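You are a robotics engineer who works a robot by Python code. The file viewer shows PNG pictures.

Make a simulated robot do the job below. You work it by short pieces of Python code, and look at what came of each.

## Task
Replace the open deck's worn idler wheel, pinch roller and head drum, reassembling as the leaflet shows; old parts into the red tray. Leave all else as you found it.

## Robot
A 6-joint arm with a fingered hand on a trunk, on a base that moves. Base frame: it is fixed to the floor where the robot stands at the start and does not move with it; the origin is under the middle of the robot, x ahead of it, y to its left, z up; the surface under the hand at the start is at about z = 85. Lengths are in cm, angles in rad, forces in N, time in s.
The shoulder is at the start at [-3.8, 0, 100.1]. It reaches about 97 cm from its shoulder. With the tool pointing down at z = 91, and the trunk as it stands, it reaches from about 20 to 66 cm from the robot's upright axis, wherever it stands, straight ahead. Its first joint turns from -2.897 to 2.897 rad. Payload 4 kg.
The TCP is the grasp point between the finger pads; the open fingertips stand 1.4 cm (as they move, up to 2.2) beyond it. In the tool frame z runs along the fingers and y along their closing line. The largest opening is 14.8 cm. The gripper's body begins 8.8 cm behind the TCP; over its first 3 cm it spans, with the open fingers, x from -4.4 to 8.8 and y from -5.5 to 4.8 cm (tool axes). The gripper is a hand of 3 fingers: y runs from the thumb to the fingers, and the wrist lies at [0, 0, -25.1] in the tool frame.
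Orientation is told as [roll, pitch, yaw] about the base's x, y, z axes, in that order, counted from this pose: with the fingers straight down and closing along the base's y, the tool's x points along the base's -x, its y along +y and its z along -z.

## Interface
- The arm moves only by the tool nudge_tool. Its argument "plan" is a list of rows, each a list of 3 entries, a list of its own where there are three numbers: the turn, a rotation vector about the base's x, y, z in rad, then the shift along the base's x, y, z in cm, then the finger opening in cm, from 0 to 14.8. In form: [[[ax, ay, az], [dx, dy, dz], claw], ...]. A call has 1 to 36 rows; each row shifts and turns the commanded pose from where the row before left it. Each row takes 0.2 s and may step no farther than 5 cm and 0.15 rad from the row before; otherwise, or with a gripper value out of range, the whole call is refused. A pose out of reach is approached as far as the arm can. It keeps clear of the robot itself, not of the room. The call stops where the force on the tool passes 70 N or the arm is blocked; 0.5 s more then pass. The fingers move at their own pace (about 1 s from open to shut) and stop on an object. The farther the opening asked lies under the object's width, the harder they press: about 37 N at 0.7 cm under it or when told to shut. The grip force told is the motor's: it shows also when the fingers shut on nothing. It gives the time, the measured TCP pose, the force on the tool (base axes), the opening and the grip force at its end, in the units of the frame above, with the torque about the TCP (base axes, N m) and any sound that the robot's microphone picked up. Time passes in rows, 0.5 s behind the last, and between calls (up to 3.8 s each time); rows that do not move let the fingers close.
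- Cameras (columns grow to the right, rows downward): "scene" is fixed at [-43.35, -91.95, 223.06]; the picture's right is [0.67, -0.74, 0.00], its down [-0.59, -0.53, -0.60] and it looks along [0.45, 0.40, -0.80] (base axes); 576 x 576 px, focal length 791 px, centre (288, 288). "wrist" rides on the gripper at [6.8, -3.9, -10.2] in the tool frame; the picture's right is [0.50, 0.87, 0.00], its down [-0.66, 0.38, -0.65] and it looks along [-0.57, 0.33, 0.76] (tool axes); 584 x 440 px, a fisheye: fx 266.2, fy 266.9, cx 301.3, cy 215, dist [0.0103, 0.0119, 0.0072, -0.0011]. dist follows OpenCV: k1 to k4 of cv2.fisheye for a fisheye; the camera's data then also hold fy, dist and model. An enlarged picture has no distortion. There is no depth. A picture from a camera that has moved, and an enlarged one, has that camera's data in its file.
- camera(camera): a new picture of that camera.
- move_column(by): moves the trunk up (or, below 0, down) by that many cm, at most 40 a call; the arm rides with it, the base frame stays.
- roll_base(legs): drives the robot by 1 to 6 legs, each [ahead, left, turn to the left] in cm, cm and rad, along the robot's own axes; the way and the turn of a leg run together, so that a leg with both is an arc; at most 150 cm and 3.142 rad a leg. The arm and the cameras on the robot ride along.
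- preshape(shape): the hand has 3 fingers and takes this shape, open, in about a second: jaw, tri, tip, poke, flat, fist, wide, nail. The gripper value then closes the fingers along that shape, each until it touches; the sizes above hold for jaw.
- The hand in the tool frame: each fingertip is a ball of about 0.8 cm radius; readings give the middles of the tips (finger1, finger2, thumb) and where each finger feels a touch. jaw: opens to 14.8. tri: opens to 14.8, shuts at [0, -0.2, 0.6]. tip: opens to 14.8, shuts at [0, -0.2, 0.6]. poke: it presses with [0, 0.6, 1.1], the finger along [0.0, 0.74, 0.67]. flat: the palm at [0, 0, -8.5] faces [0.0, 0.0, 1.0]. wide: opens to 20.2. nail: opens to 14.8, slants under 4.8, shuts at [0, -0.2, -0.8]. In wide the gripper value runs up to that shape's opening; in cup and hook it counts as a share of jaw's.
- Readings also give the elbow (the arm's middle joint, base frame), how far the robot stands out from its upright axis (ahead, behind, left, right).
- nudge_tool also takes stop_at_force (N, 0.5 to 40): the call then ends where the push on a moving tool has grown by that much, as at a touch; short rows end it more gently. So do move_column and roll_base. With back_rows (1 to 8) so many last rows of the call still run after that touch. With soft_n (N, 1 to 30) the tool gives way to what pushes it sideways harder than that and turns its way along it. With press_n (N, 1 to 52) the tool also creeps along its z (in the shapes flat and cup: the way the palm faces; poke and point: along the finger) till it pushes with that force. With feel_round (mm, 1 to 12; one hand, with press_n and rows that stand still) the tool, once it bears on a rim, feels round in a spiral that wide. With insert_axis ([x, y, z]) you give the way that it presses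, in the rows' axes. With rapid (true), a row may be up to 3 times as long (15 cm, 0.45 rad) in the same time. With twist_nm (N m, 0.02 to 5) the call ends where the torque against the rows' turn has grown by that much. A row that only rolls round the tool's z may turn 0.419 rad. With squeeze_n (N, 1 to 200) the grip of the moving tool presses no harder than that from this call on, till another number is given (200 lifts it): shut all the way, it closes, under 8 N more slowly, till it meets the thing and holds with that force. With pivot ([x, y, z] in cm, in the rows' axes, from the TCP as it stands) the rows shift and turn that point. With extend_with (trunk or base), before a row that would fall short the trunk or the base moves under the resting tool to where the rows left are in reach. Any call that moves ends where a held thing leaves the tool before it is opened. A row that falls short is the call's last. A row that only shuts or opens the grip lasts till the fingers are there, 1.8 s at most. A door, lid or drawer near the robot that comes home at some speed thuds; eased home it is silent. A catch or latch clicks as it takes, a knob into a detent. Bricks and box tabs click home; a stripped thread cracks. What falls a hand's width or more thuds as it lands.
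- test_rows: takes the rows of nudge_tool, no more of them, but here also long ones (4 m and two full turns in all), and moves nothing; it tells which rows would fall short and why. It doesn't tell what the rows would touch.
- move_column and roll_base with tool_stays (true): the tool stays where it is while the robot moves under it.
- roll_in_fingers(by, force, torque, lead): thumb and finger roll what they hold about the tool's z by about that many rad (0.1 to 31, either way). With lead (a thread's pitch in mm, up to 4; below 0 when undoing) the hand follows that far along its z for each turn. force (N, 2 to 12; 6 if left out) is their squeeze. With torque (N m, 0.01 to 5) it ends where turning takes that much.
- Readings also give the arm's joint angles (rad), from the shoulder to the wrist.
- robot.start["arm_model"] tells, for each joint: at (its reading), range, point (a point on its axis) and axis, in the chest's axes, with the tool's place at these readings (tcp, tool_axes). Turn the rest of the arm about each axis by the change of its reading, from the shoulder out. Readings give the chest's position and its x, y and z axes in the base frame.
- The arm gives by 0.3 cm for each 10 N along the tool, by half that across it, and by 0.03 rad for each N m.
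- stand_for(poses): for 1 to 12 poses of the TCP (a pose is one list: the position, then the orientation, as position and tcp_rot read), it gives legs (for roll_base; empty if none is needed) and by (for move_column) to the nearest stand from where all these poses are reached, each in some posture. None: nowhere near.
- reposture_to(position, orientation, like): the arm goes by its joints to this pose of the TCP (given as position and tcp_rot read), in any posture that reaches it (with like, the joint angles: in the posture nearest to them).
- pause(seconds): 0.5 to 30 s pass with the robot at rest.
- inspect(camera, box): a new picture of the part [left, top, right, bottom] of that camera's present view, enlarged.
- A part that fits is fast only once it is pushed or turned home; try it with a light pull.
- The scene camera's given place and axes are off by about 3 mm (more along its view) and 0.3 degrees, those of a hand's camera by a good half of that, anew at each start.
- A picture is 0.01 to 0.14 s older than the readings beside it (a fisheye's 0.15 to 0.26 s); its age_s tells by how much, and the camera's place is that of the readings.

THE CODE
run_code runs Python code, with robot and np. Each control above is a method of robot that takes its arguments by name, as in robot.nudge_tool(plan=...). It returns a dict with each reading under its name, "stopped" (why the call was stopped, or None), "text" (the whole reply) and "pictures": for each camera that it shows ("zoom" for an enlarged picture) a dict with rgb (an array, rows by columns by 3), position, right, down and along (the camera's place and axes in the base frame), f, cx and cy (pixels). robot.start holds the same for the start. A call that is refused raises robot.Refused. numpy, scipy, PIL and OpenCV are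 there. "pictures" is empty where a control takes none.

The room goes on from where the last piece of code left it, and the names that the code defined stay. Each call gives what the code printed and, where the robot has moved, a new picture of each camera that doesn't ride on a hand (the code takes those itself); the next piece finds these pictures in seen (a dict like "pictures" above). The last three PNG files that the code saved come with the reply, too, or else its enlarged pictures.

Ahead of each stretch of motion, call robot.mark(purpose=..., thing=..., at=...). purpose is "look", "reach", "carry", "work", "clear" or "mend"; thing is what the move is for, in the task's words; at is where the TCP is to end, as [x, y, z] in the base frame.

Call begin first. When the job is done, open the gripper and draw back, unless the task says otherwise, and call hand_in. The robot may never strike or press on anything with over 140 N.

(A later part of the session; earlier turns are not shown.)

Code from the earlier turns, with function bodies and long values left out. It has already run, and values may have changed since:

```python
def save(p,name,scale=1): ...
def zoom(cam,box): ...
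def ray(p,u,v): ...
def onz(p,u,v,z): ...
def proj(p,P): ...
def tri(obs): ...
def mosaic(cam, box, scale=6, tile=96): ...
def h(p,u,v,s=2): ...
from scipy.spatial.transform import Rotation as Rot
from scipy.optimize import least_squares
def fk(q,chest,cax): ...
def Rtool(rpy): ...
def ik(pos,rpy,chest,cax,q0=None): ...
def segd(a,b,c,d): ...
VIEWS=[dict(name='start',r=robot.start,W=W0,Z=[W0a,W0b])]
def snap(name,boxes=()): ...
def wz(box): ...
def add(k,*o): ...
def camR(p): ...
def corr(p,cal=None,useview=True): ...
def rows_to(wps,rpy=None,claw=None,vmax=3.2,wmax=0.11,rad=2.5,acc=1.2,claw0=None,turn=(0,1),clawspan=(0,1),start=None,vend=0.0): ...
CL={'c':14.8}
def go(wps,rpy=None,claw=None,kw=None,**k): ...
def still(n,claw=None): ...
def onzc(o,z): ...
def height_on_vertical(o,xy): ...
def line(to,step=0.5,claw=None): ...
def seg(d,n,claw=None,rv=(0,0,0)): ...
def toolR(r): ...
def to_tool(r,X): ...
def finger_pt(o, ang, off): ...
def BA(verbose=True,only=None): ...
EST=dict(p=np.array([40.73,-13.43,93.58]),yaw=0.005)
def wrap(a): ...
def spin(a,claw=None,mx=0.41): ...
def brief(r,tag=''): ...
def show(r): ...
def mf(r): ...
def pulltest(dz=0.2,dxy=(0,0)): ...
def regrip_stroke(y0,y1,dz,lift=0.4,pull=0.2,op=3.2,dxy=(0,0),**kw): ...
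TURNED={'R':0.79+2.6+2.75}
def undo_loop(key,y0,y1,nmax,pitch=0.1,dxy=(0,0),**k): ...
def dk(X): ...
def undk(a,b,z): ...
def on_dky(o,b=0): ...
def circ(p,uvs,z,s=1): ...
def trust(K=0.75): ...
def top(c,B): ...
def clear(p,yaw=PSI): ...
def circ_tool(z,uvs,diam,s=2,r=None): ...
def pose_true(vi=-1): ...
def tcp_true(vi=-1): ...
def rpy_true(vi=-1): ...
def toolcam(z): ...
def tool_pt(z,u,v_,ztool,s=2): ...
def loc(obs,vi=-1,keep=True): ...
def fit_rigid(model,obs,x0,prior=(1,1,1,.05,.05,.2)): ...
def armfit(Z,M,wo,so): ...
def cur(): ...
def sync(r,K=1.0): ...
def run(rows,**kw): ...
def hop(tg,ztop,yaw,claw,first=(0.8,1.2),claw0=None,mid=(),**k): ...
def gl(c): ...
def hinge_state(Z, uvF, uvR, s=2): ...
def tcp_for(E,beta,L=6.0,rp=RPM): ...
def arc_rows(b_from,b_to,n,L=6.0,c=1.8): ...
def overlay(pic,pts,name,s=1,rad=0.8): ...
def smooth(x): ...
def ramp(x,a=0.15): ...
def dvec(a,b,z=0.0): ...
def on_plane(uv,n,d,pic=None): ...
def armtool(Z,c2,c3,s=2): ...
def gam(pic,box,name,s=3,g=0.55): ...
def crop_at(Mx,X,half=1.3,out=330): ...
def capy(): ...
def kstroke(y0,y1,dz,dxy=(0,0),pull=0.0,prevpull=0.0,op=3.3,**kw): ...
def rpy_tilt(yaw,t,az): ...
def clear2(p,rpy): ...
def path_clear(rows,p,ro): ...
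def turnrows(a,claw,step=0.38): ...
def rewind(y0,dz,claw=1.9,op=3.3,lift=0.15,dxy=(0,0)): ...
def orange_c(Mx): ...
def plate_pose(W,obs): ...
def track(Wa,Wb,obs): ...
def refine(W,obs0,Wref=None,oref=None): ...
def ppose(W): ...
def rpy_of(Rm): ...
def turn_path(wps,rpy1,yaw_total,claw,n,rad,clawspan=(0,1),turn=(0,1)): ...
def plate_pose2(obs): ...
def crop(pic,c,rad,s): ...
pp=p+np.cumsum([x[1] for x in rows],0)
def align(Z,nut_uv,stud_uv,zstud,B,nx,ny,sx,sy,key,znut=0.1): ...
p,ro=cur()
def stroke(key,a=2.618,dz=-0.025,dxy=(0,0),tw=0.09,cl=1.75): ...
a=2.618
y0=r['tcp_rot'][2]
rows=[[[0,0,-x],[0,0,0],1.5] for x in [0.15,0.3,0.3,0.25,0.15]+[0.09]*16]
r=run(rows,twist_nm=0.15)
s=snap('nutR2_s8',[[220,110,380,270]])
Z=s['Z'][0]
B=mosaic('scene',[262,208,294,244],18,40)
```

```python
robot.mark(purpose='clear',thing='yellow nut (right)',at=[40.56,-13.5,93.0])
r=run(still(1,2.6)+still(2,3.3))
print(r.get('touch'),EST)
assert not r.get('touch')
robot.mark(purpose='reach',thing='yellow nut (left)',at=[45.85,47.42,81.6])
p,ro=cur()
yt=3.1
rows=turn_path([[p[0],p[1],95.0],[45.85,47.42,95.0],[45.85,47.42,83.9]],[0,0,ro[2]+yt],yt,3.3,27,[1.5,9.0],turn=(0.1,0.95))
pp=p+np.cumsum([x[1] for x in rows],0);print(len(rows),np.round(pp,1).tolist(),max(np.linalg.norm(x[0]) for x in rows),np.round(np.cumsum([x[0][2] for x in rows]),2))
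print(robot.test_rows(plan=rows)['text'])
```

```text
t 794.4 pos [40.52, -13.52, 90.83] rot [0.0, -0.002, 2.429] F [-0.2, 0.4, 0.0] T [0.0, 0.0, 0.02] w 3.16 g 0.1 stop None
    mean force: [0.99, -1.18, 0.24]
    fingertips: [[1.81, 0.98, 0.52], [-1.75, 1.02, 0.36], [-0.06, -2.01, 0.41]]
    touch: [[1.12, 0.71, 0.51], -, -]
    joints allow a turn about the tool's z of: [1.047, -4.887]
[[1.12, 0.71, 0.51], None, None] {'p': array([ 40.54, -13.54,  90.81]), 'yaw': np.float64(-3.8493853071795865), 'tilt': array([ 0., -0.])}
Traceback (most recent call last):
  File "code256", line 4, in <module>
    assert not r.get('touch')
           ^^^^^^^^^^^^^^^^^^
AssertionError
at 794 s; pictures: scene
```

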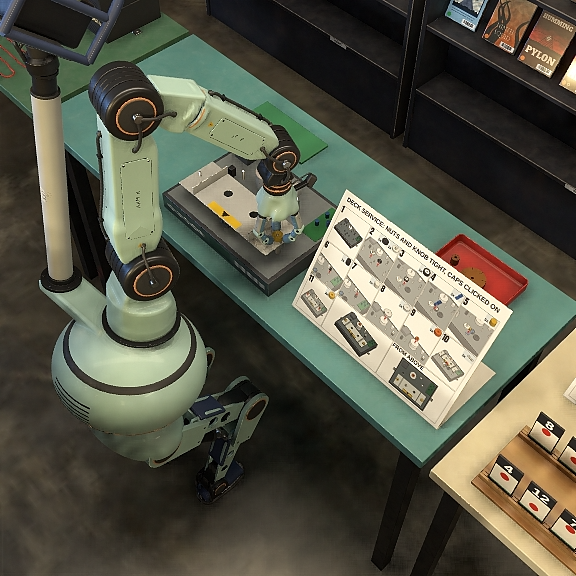

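```python
p,ro=cur()
first=seg([0,0,0.25],1,3.65)+seg([0,0,0.8],1,3.65)
EST['p']=p+[0,0,1.05];CL['c']=3.65
yt=3.1
rows=first+turn_path([[p[0],p[1],95.0],[45.85,47.42,95.0],[45.85,47.42,83.9]],[0,0,ro[2]+yt],yt,3.3,26,[1.5,9.0],turn=(0.08,0.95),clawspan=(0.3,0.36))
EST['p']=p;CL['c']=3.3
pp=p+np.cumsum([x[1] for x in rows],0);print(len(rows),np.round(pp,1).tolist(),max(np.linalg.norm(x[0]) for x in rows),np.round(np.cumsum([x[0][2] for x in rows]),2),[round(x[2],2) for x in rows])
print(robot.test_rows(plan=rows)['text'])
```

```text
28 [[40.5, -13.5, 91.1], [40.5, -13.5, 91.9], [40.5, -13.5, 92.4], [40.5, -13.5, 94.0], [40.7, -11.5, 95.0], [41.0, -8.4, 95.0], [41.3, -5.3, 95.0], [41.5, -2.1, 95.0], [41.8, 1.0, 95.0], [42.1, 4.1, 95.0], [42.4, 7.3, 95.0], [42.6, 10.4, 95.0], [42.9, 13.5, 95.0], [43.2, 16.6, 95.0], [43.4, 19.8, 95.0], [43.7, 22.9, 95.0], [44.0, 26.0, 95.0], [44.3, 29.2, 95.0], [44.5, 32.3, 95.0], [44.8, 35.4, 95.0], [45.1, 38.6, 95.0], [45.3, 41.7, 94.6], [45.6, 44.5, 93.3], [45.8, 46.4, 90.9], [45.8, 47.3, 87.9], [45.8, 47.4, 85.6], [45.8, 47.4, 84.3], [45.8, 47.4, 83.9]] 0.13704692516260247 [0.   0.   0.   0.   0.13 0.26 0.4  0.54 0.67 0.81 0.95 1.09 1.22 1.36 1.5  1.63 1.77 1.91 2.04 2.18 2.32 2.46 2.59 2.73 2.87 3.   3.1  3.1 ] [3.65, 3.65, 3.65, 3.65, 3.65, 3.65, 3.65, 3.65, 3.65, 3.61, 3.38, 3.3, 3.3, 3.3, 3.3, 3.3, 3.3, 3.3, 3.3, 3.3, 3.3, 3.3, 3.3, 3.3, 3.3, 3.3, 3.3, 3.3]
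every row is in reach
fingertips at the last pose, as now bent (base frame): [[45.2, 49.5, 83.5], [47.8, 47.1, 83.6], [44.5, 46.0, 83.6]]
at 794 s; pictures: scene
```

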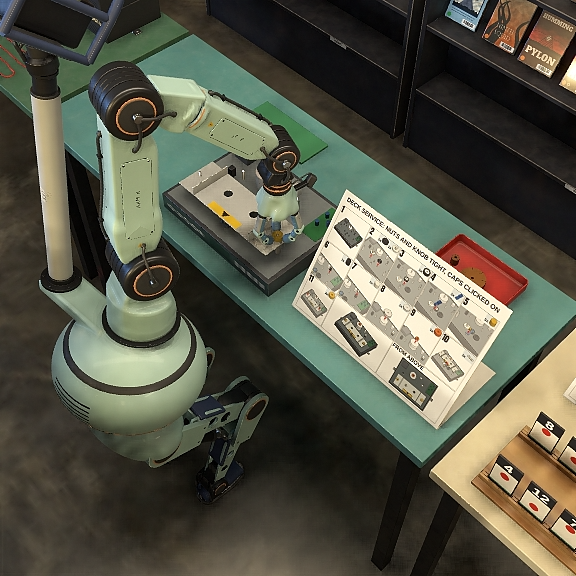

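```python
for x in rows: x[2]=3.65
robot.mark(purpose='reach',thing='yellow nut (left)',at=[45.85,47.42,81.6])
r=run(rows+still(1,3.65));print(EST)
s=snap('nutL2_hover',[[220,110,380,270]]);Z=s['Z'][0];save(Z,'w1.png',2)
Mz=mosaic('scene',[170,150,320,270],8,90);save(Mz,'m.png',1)
```

```text
t 800.3 pos [46.0, 47.45, 83.89] rot [0.0, 0.0, -0.758] F [0.2, -0.4, -0.6] T [0.01, 0.0, 0.01] w 3.67 g 0.1 stop None
    fingertips: [[2.32, 1.33, 0.58], [-2.14, 1.32, 0.57], [0.01, -2.67, 0.55]]
    joints allow a turn about the tool's z of: [2.618, -3.142]
{'p': array([45.91, 47.43, 83.9 ]), 'yaw': np.float64(-0.7528325631630858), 'tilt': array([0., 0.])}
at 800 s; pictures: scene, w1.png, m.png
```

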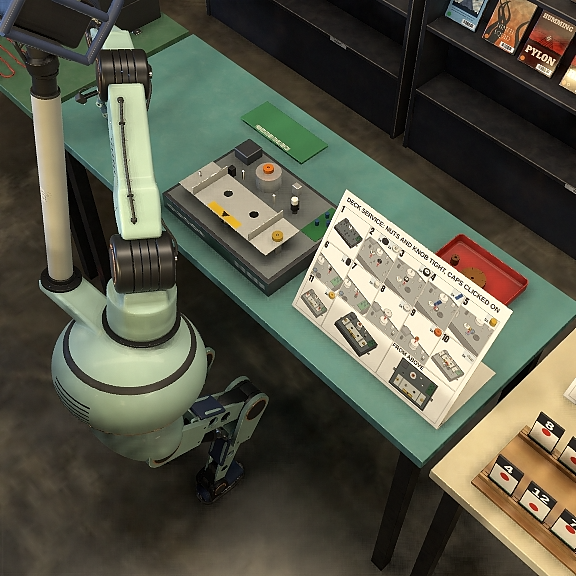

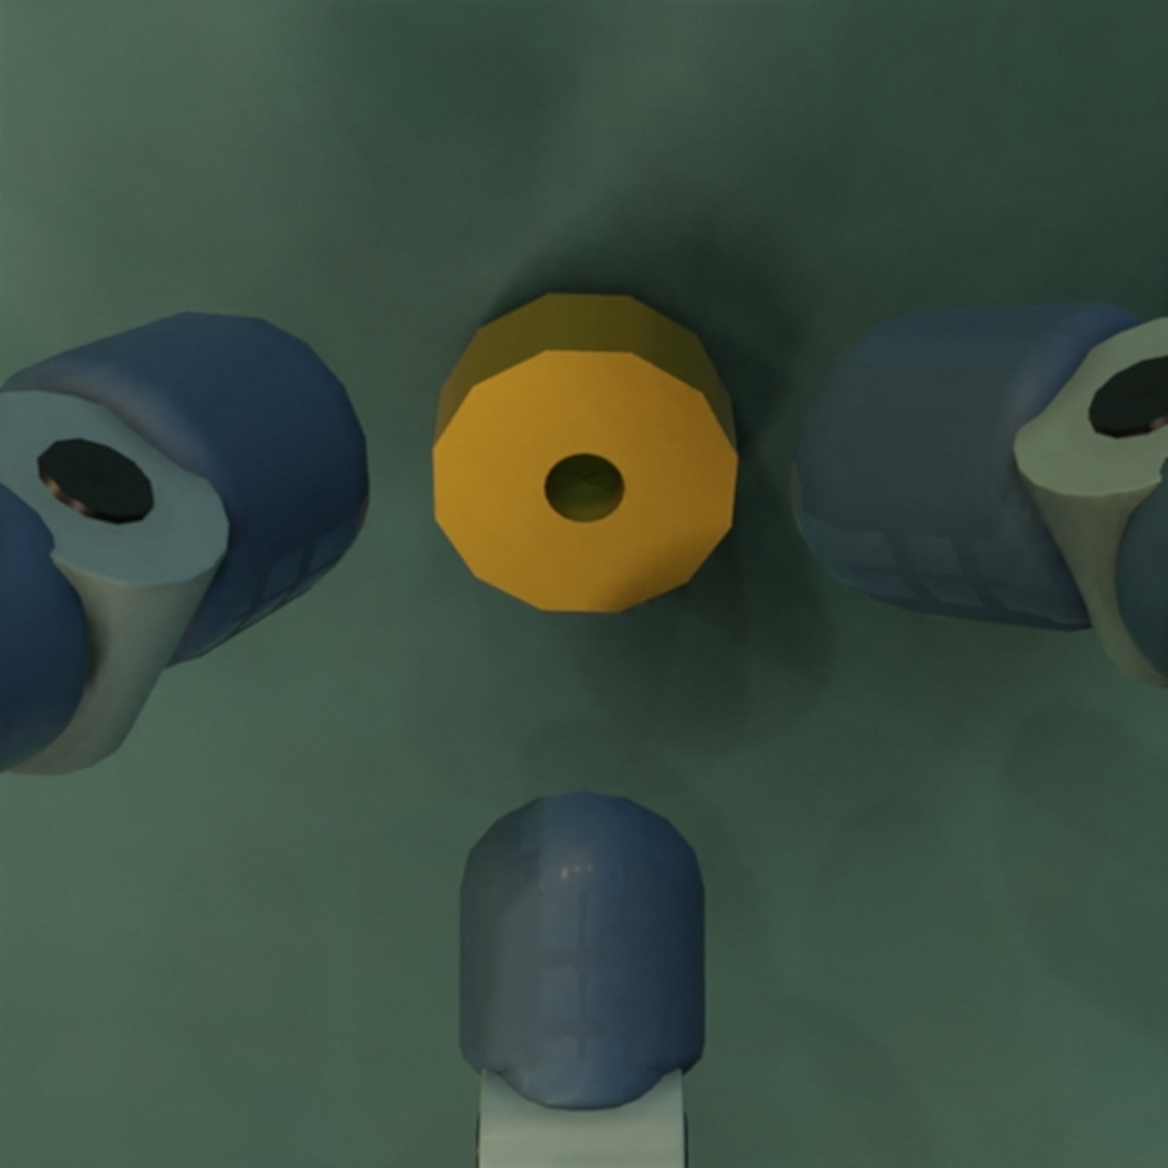

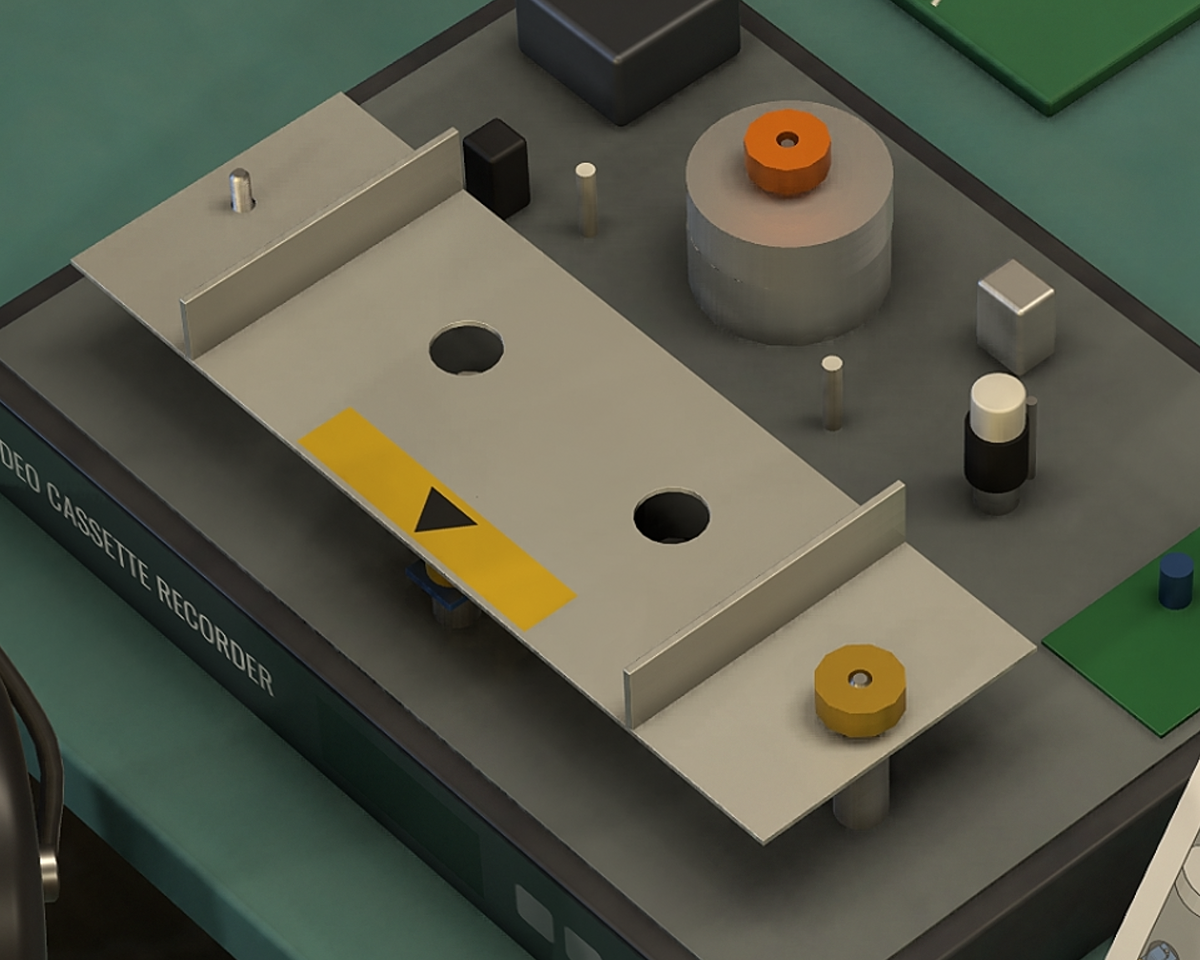

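```python
pts=[(546,350),(630,352),(700,392),(738,458),(732,528),(689,584),(619,612),(541,611),(475,577),(435,519),(433,451),(474,386)]
c1=circ_tool(Z,pts,2.6);p,ro=cur();c2=tool_pt(Z,584.5,487,p[2]-81.5);print(np.round(c1,3),np.round(c2,3))
c=0.5*(c1+c2)-np.array([-0.02,0.05,0])
R_=Rtool([0,0,ro[2]]);d=R_@np.array([c[0],c[1],0]);d[2]=81.68-p[2];print(d)
assert np.linalg.norm(d[:2])<0.4
r=run(seg([d[0],d[1],-1.2],2)+seg([0,0,d[2]+1.2],3,3.3),stop_at_force=3.5)
if not r['stopped']:
    r=run(still(1,2.95)+still(1,2.6)+still(3,2.1),squeeze_n=5)
s=snap('nutL2_grip',[[220,110,380,270]]);Z=s['Z'][0];save(Z,'w1.png',2)
```

```text
[-0.04  0.12  2.53] [0.04 0.07 2.4 ]
[ 0.01  0.05 -2.22]
t 801.7 pos [46.03, 47.38, 81.72] rot [-0.002, -0.001, -0.76] F [0.6, 0.7, -0.2] T [0.0, 0.02, 0.0] w 3.42 g 0.1 stop None
    fingertips: [[2.09, 1.33, 0.49], [-2.11, 1.16, 0.56], [-0.04, -2.53, 0.63]]
    joints allow a turn about the tool's z of: [2.618, -3.142]
t 803.2 pos [46.02, 47.38, 81.74] rot [-0.002, -0.001, -0.76] F [0.6, -0.1, 0.0] T [0.01, -0.04, 0.03] w 2.67 g 5.1 stop None
    mean force: [-0.01, 0.27, 0.06]
    fingertips: [[1.65, 0.95, 0.39], [-1.54, 0.91, 0.4], [0.0, -1.98, 0.57]]
    touch: [[1.08, 0.55, 0.52], [-1.04, 0.41, 0.47], [-0.15, -1.33, 0.55]]
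    joints allow a turn about the tool's z of: [2.618, -3.142]
at 803 s; pictures: scene, w1.png
```

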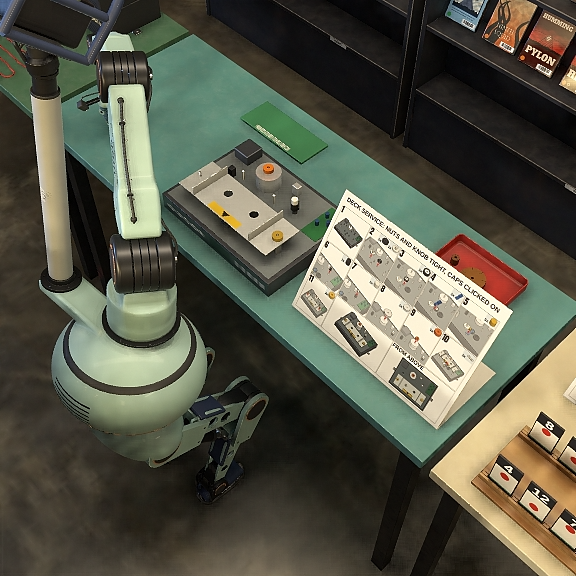

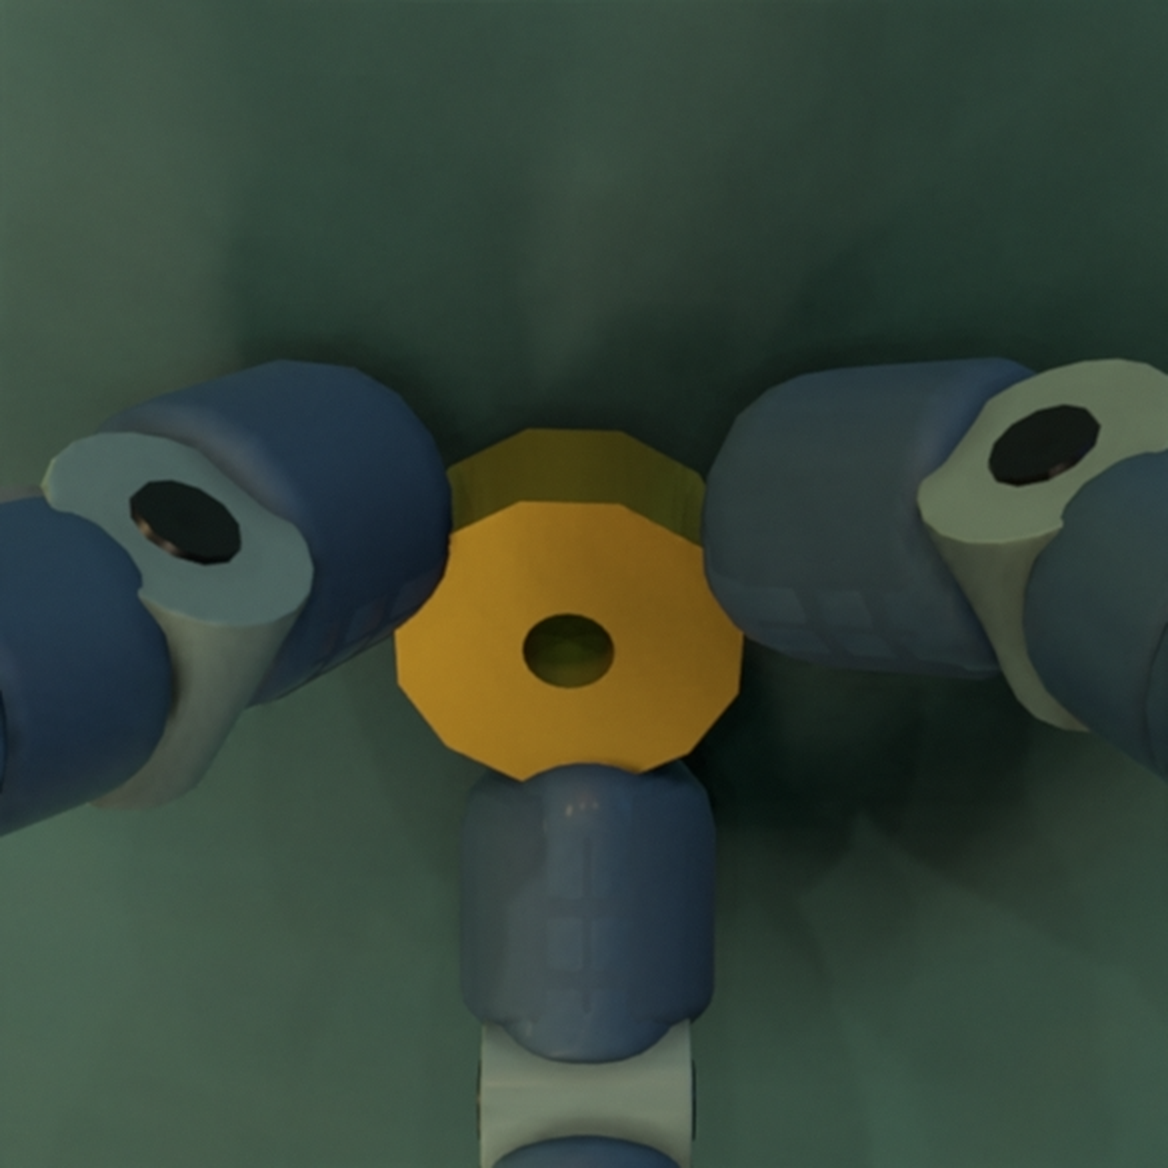

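```python
print(np.round(tool_pt(Z,568.5,650.5,0.2),3))
robot.mark(purpose='carry',thing='yellow nut (left)',at=[42.8,13.42,91.3])
r=run(seg([0,0,0.3],1)+seg([0,0,0.7],1)+still(1))
s=snap('nutL2_lift',[[220,110,380,270]]);Z=s['Z'][0];save(Z,'w1.png',2)
```

```text
[-0.04 -0.02  0.2 ]
t 804.0 pos [45.88, 47.43, 82.85] rot [-0.002, -0.001, -0.76] F [-0.2, 0.6, -0.4] T [0.0, 0.0, 0.0] w 2.67 g 5.5 stop None
    fingertips: [[1.65, 0.95, 0.39], [-1.54, 0.91, 0.4], [0.0, -1.98, 0.57]]
    touch: [[1.11, 0.63, 0.38], [-0.99, 0.43, 0.42], [-0.14, -1.23, 0.56]]
    joints allow a turn about the tool's z of: [2.618, -3.142]
at 804 s; pictures: scene, w1.png
```

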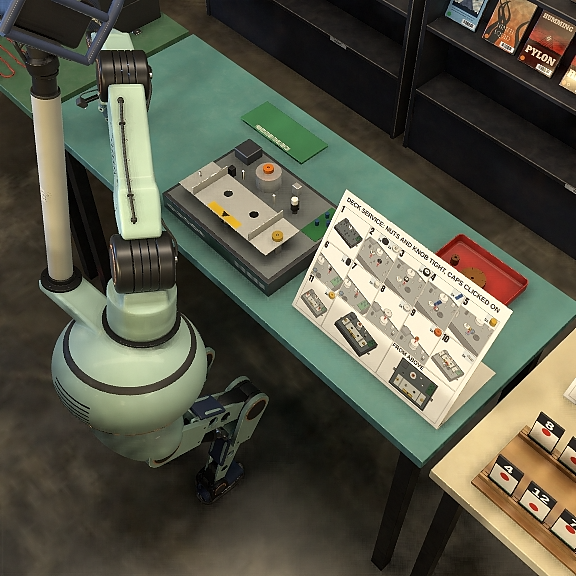

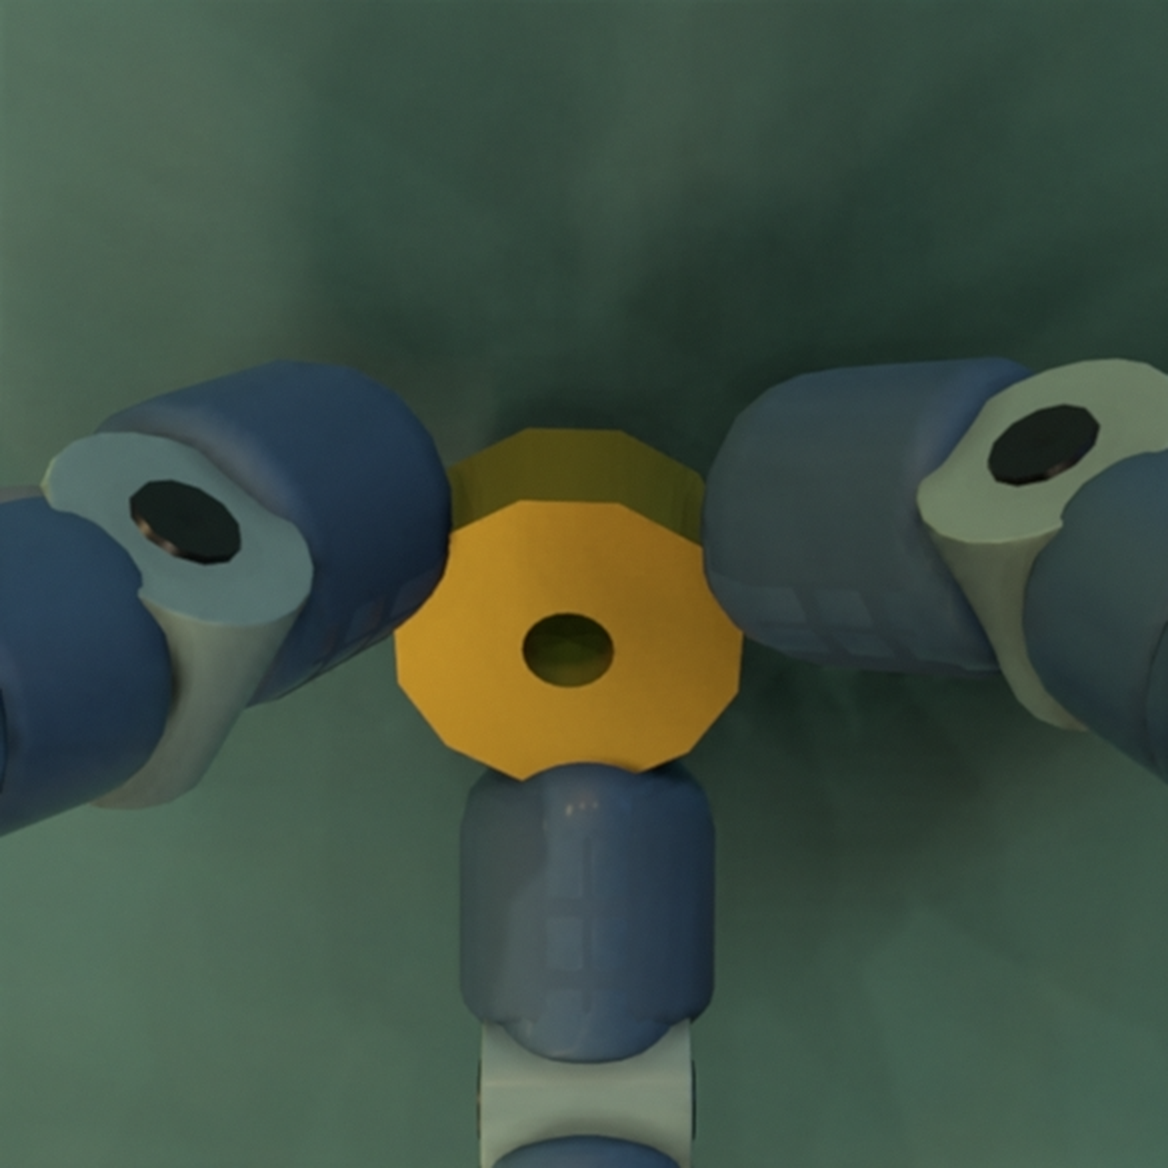

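```python
p,ro=cur();tg=np.array([42.78,13.42,93.2]);yt=1.28-ro[2]
rows=turn_path([[p[0],p[1],94.4],[tg[0],tg[1],94.4],tg],[0,0,1.28],yt,2.1,22,[8.0,1.2],turn=(0.05,0.88))
pp=p+np.cumsum([x[1] for x in rows],0);print(len(rows),np.round(pp,1).tolist(),max(np.linalg.norm(x[0]) for x in rows))
t=robot.test_rows(plan=rows)['text'];print(t);assert 'every row' in t
r=run(rows+still(1))
s=snap('nutL2_over',[[220,110,380,270]]);Z=s['Z'][0];save(Z,'w1.png',2)
B=mosaic('scene',[184,146,216,182],24,40);save(B,'m.png',1)
```

```text
22 [[45.9, 47.4, 83.3], [45.9, 47.4, 84.9], [45.9, 47.4, 87.1], [45.9, 47.1, 89.2], [45.8, 46.3, 91.3], [45.7, 44.8, 92.9], [45.5, 42.9, 93.9], [45.3, 40.7, 94.3], [45.1, 38.5, 94.4], [44.9, 36.3, 94.4], [44.7, 34.1, 94.4], [44.5, 31.9, 94.4], [44.3, 29.8, 94.4], [44.1, 27.6, 94.4], [43.9, 25.4, 94.4], [43.7, 23.2, 94.4], [43.5, 21.0, 94.4], [43.3, 18.8, 94.4], [43.1, 16.6, 94.4], [42.9, 14.4, 94.4], [42.8, 13.5, 93.6], [42.8, 13.4, 93.2]] 0.11163505350955638
every row is in reach
fingertips at the last pose, as now bent (base frame): [[41.4, 12.2, 92.8], [42.3, 15.2, 92.8], [44.6, 12.9, 92.7]]
t 808.9 pos [42.75, 13.41, 93.14] rot [0.001, 0.001, 1.286] F [0.9, 0.3, 0.1] T [0.02, -0.02, 0.01] w 2.68 g 5.5 stop None
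    fingertips: [[1.57, 0.96, 0.49], [-1.43, 0.92, 0.57], [-0.02, -1.9, 0.5]]
    touch: [[1.12, 0.57, 0.54], [-1.0, 0.55, 0.56], [-0.09, -1.35, 0.51]]
    joints allow a turn about the tool's z of: [5.236, -0.698]
at 809 s; pictures: scene, w1.png, m.png
```

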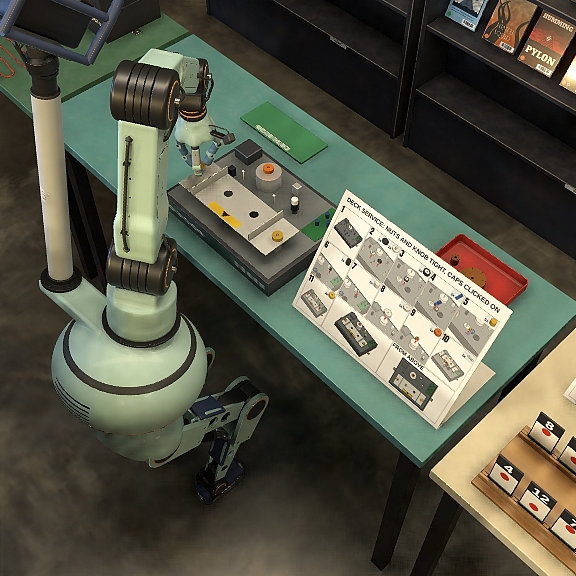

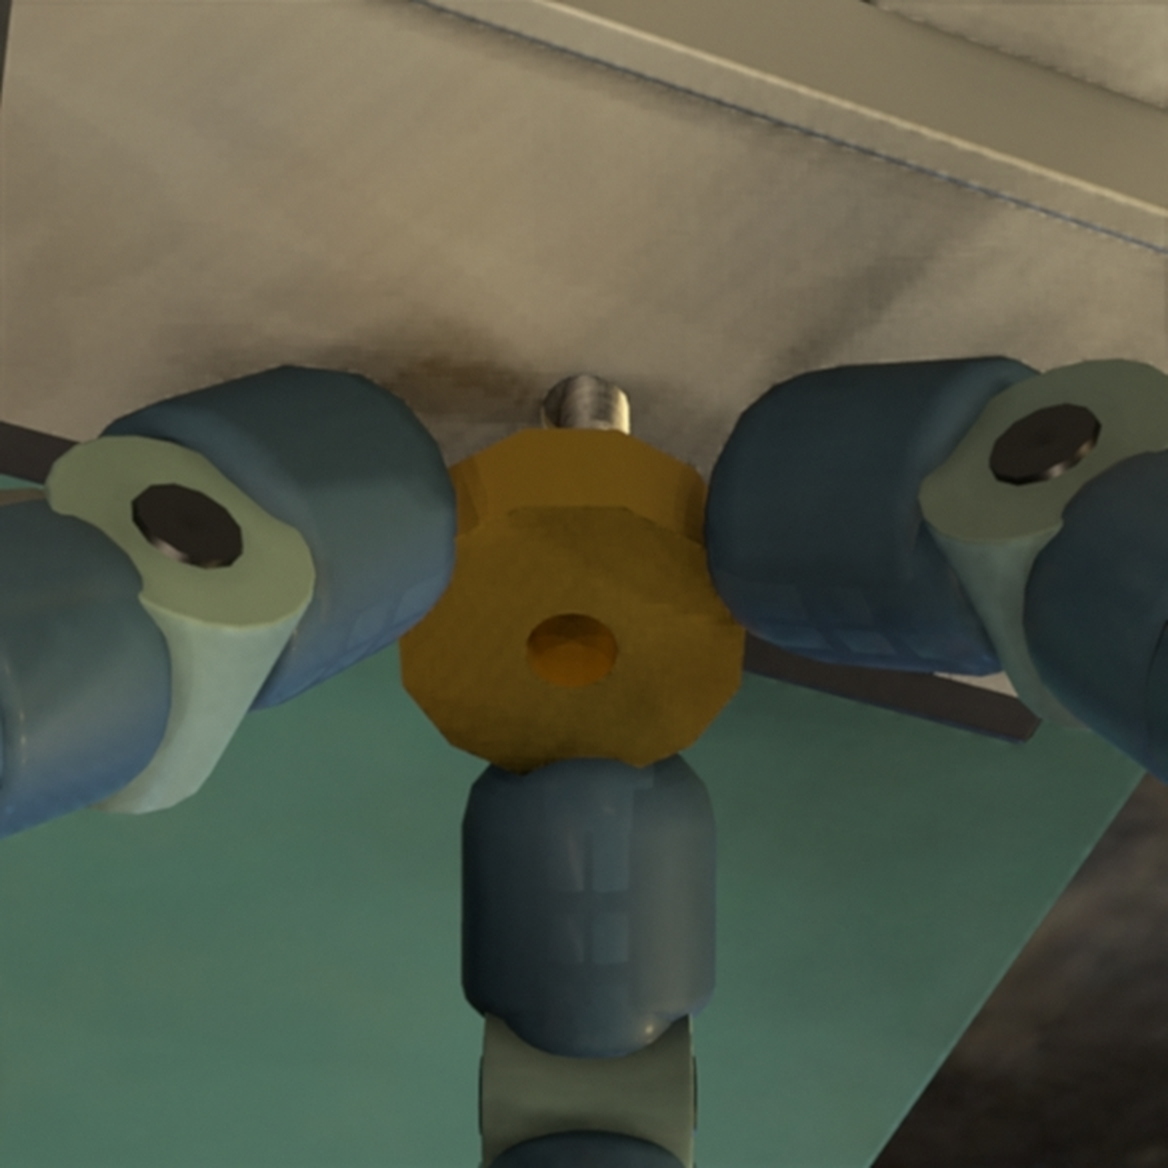

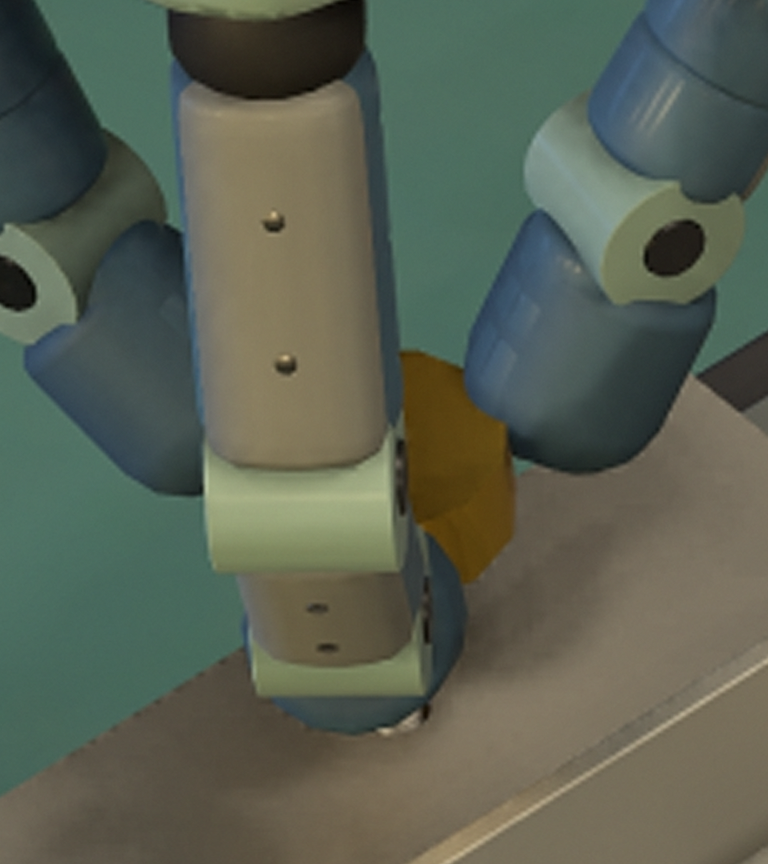

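```python
gam(Z,[185,175,395,400],'g.png',5,0.6)
gam(VIEWS[-2]['Z'][0],[185,175,395,400],'g2.png',5,0.6)
```

```text
at 809 s; pictures: g.png, g2.png
```

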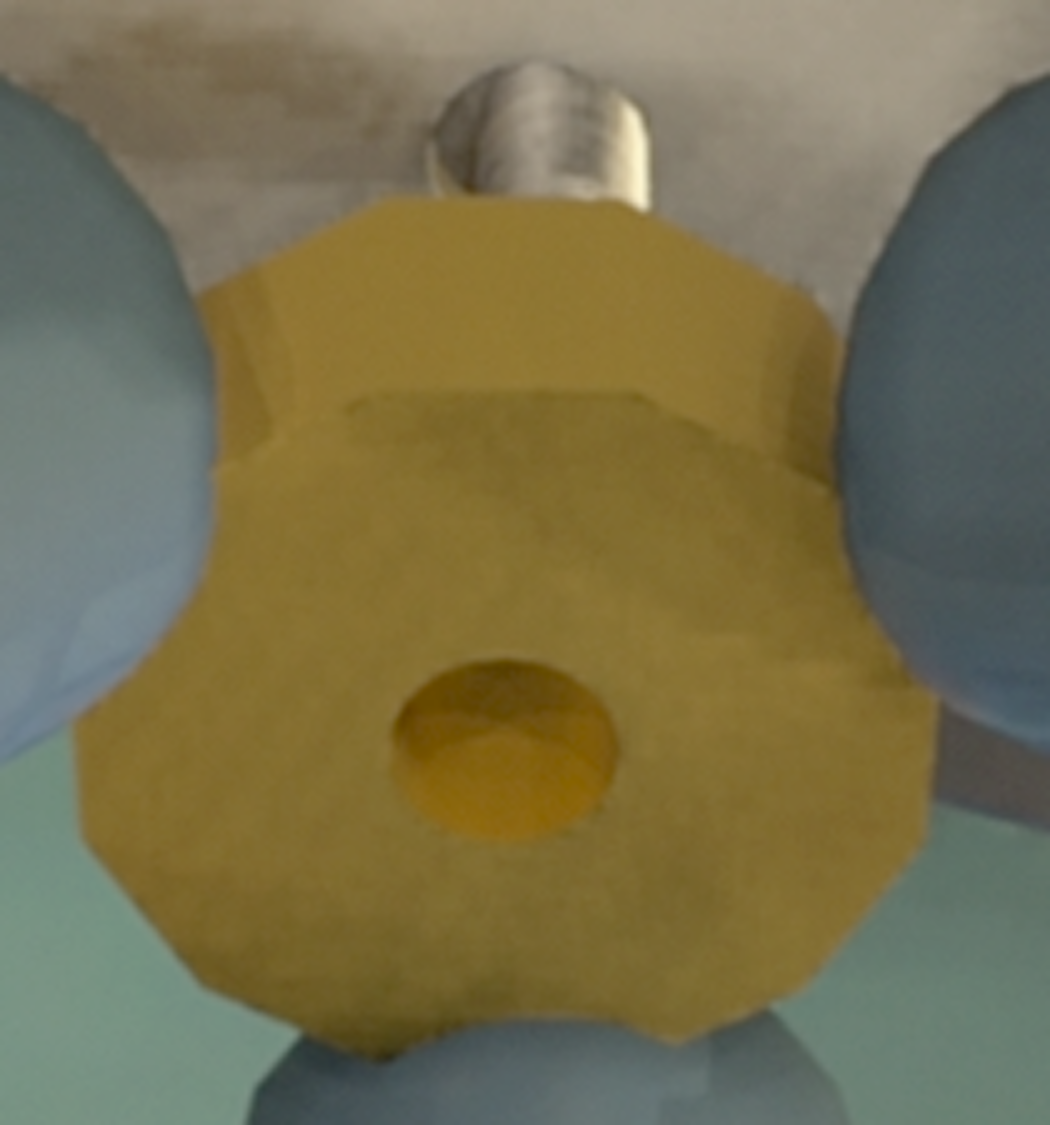

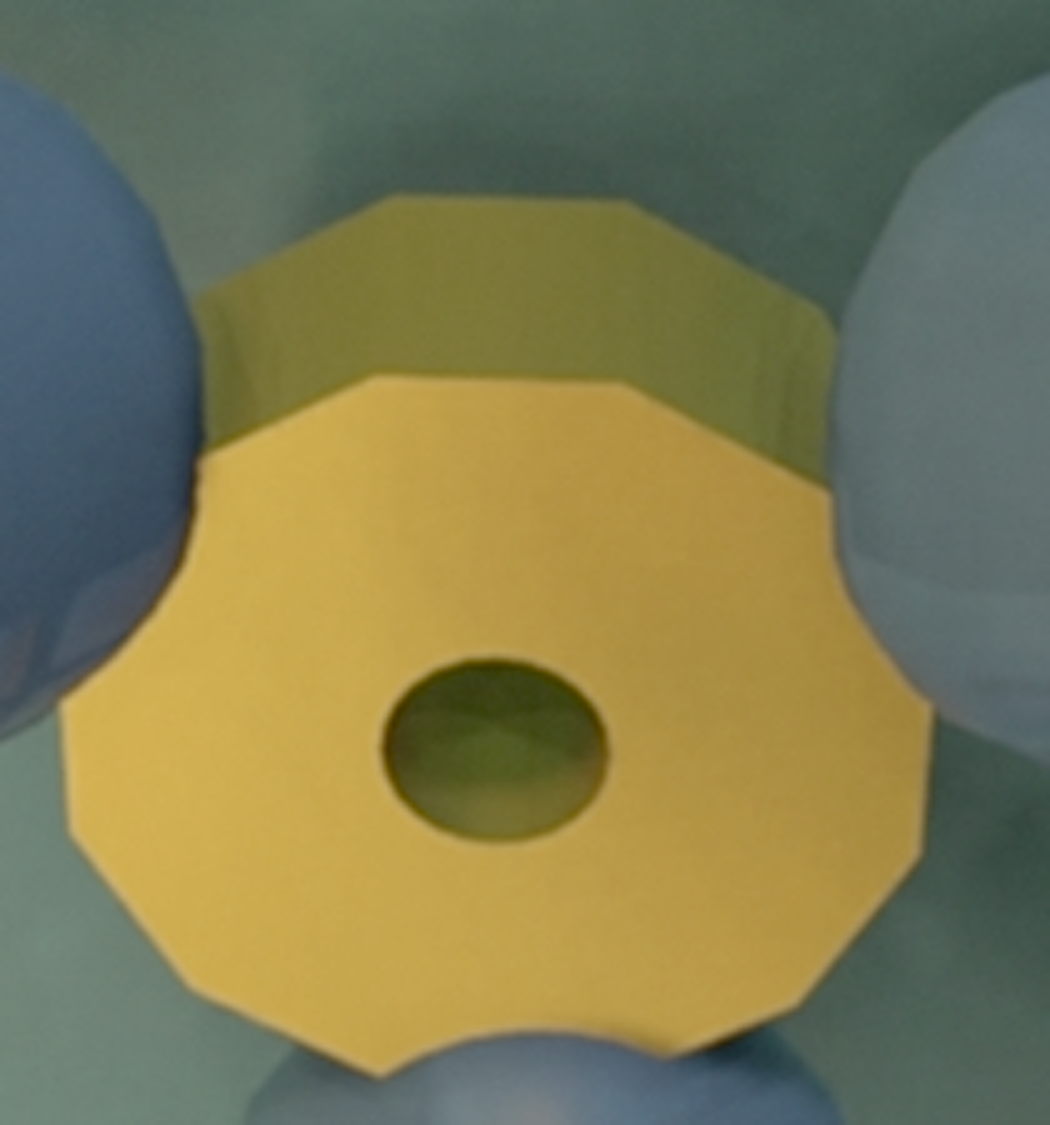

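```python
def nutpnp(Zp,obs):
    q=toolcam(Zp);e0=np.array([0.868,-0.497,0]);e1=np.array([0.497,0.868,0])
    def M(k):
        if k=='c': return np.zeros(3)
        a,hh=k;a=np.radians(a);return 1.3*(np.cos(a)*e0+np.sin(a)*e1)+np.array([0,0,hh])
    def f(x):
        out=[]
        for k,(u,v_) in obs.items():
            y=Rot.from_rotvec(x[3:6]).as_matrix()@M(k)+x[:3];e=y-q['position'];out.append(np.cross(e/np.linalg.norm(e),ray(q,185+(u+.5)/5-.5,175+(v_+.5)/5-.5)))
        return np.concatenate(out)
    s_=least_squares(f,np.zeros(6));x=s_.x;Rr=Rot.from_rotvec(x[3:6]).as_matrix()
    print('top',np.round(x[:3],3),'rot',np.round(x[3:]*1000),'bottom',np.round(Rr@[0,0,1.4]+x[:3],3),'res %.4f'%np.abs(s_.fun).max());return x
Ha=1.0
xa=nutpnp(VIEWS[-2]['Z'][0],{(-15,0):(375,374),(15,0):(623,381),(105,0):(922,855),(135,0):(798,1005),(-105,0):(71,833),(-135,0):(193,989),(-165,0):(379,1079),'c':(497,750),(-15,Ha):(395,195),(15,Ha):(627,201)})
xb=nutpnp(Z,{(-15,0):(372,391),(15,0):(636,392),(105,0):(927,838),(135,0):(803,988),(-105,0):(82,838),(-135,0):(202,983),(-165,0):(383,1065),'c':(505,750),(-15,Ha):(390,197),(15,Ha):(626,200)})
p,ro=cur();print(p,ro)
for zt in (3.7,3.8,3.9): print('hole centre',zt,np.round(tool_pt(Z,585,412,zt),3),'stud',np.round(tool_pt(Z,595,412,zt),3))
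Zr=[v for v in VIEWS if v['name']=='nutR2_over'][0]['Z'][0]
print('R ref stud',np.round(tool_pt(Zr,570,415,3.73),3))
# scene: right silhouette of the nut
zt=p[2]-0.2
S_=np.array([42.8,13.42,zt]);print('scene',np.round(proj(corr(B),S_),1),np.round(proj(corr(B),S_+1.29*np.array([0.775,-0.632,0])),1),np.round(proj(corr(B),S_+1.29*np.array([0.775,-0.632,0])-[0,0,1]),1))
```

```text
top [ 0.01 -0.04  0.13] rot [-30.  -5.  13.] bottom [ 0.   -0.    1.53] res 0.0007
top [-0.01 -0.01  0.18] rot [22. 25. 11.] bottom [ 0.02 -0.04  1.58] res 0.0017
[42.77 13.42 93.18] [0.   0.   1.28]
hole centre 3.7 [0.01 0.09 3.7 ] stud [0.05 0.17 3.7 ]
hole centre 3.8 [-0.04  0.12  3.8 ] stud [0.01 0.2  3.8 ]
hole centre 3.9 [-0.09  0.15  3.9 ] stud [-0.04  0.22  3.9 ]
R ref stud [-0.1  -0.    3.73]
scene [362.9 451.5] [495.  437.9] [503.3 512.1]
at 809 s; pictures: none, as the robot has not moved
```

```python
p,ro=cur()
r=run(seg([-0.2,0.0,-0.5],2)+seg([0,0,-0.6],4)+seg([0,0,91.22-p[2]+1.1],5),stop_at_force=2.5)
s=snap('nutL2_on',[[220,110,380,270]]);Z=s['Z'][0];save(Z,'w1.png',2)
B=mosaic('scene',[184,146,216,182],18,40);save(B,'m.png',1)
```

```text
t 811.4 pos [42.61, 13.46, 91.23] rot [0.001, 0.001, 1.286] F [0.4, -0.4, 0.4] T [0.02, -0.02, 0.03] w 2.68 g 5.1 stop None
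    fingertips: [[1.6, 0.91, 0.53], [-1.43, 0.92, 0.57], [-0.02, -1.9, 0.5]]
    touch: [[1.02, 0.61, 0.49], [-0.94, 0.64, 0.5], [-0.06, -1.34, 0.5]]
    joints allow a turn about the tool's z of: [5.236, -0.698]
at 811 s; pictures: scene, w1.png, m.png
```

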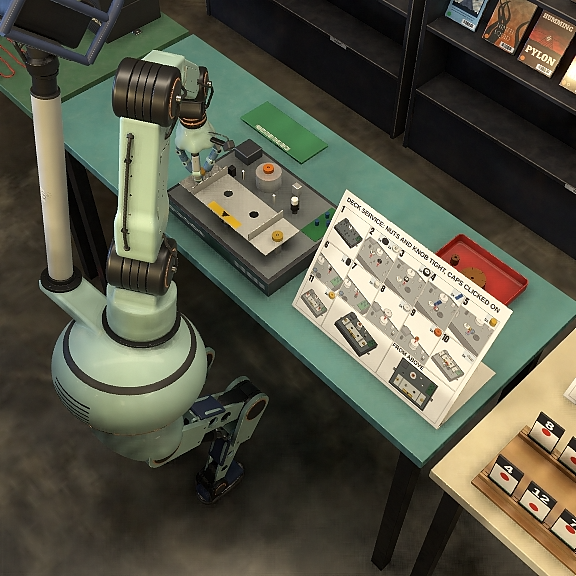

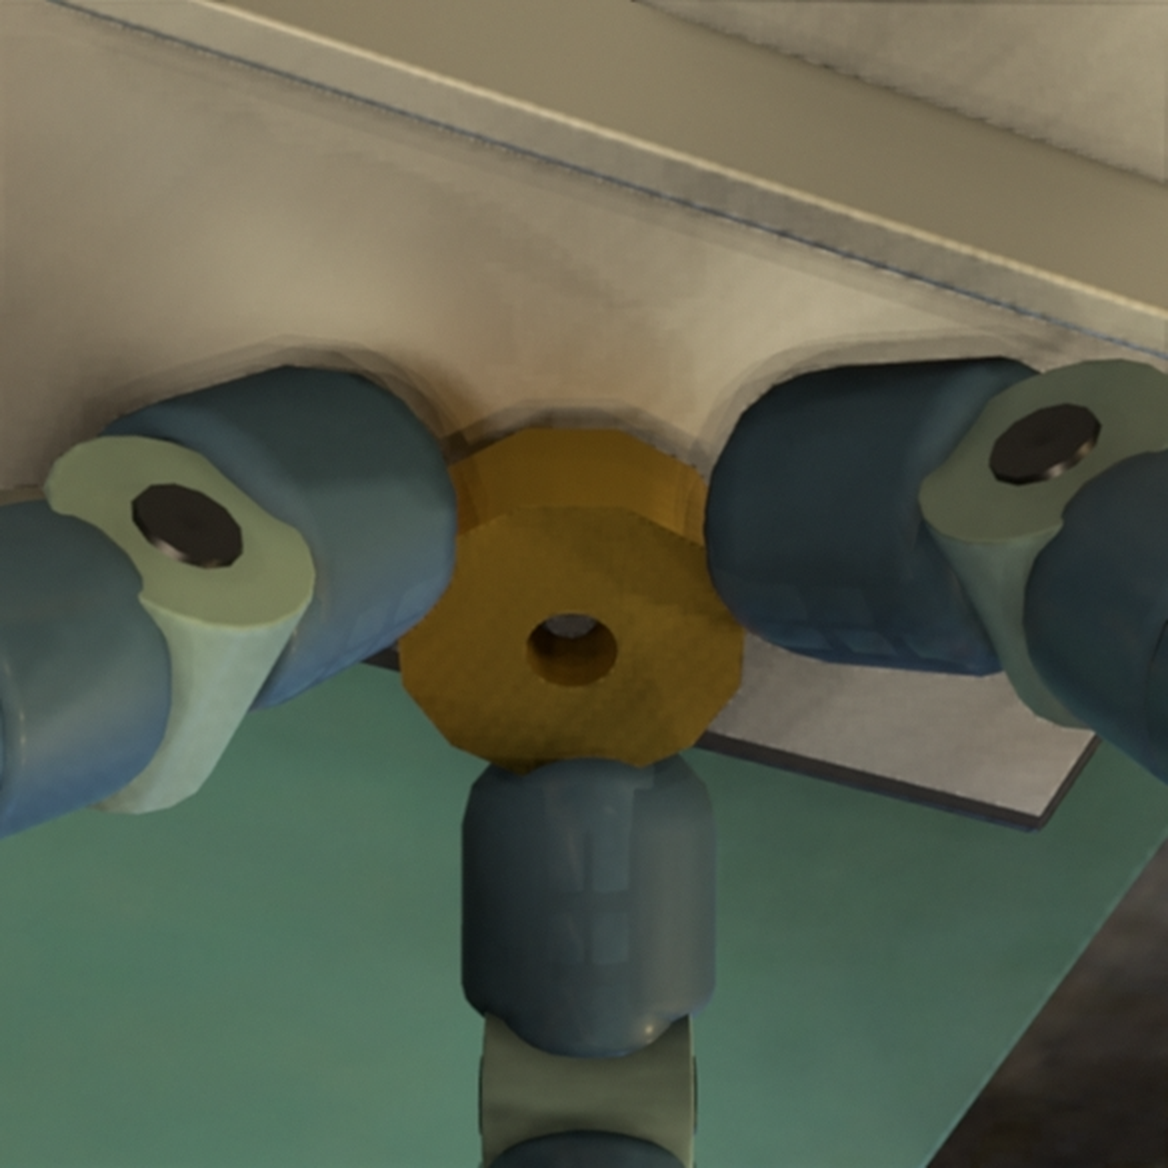

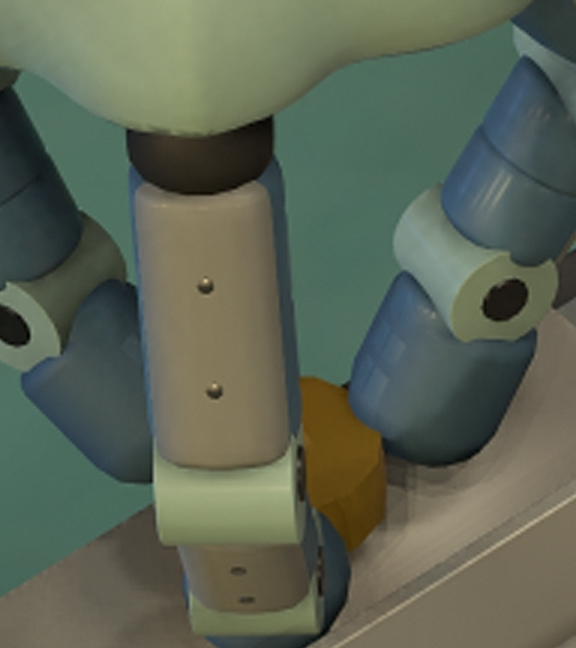

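```python
r=run(seg([0,0,-0.18],2)+still(2),stop_at_force=2.5)
s=snap('nutL2_on2',[[220,110,380,270]]);Z=s['Z'][0];save(Z,'w1.png',2)
```

```text
t 812.6 pos [42.54, 13.45, 91.2] rot [0.0, 0.001, 1.286] F [0.1, 0.2, 1.9] T [-0.02, 0.0, 0.01] w 2.72 g 5.6 stop stopped in row 3: the force on the tool changed by as much as was asked; the commanded pose now lies on the row's line, as far along as the tool got
    fingertips: [[1.62, 1.04, 0.56], [-1.58, 0.85, 0.35], [-0.02, -1.9, 0.5]]
    touch: [[1.11, 0.6, 0.51], [-0.98, 0.47, 0.42], [-0.07, -1.3, 0.49]]
    joints allow a turn about the tool's z of: [5.236, -0.698]
    stopped in row 3: the force on the tool changed by as much as was asked; the commanded pose now lies on the row's line, as far along as the tool got
at 813 s; pictures: scene, w1.png
```

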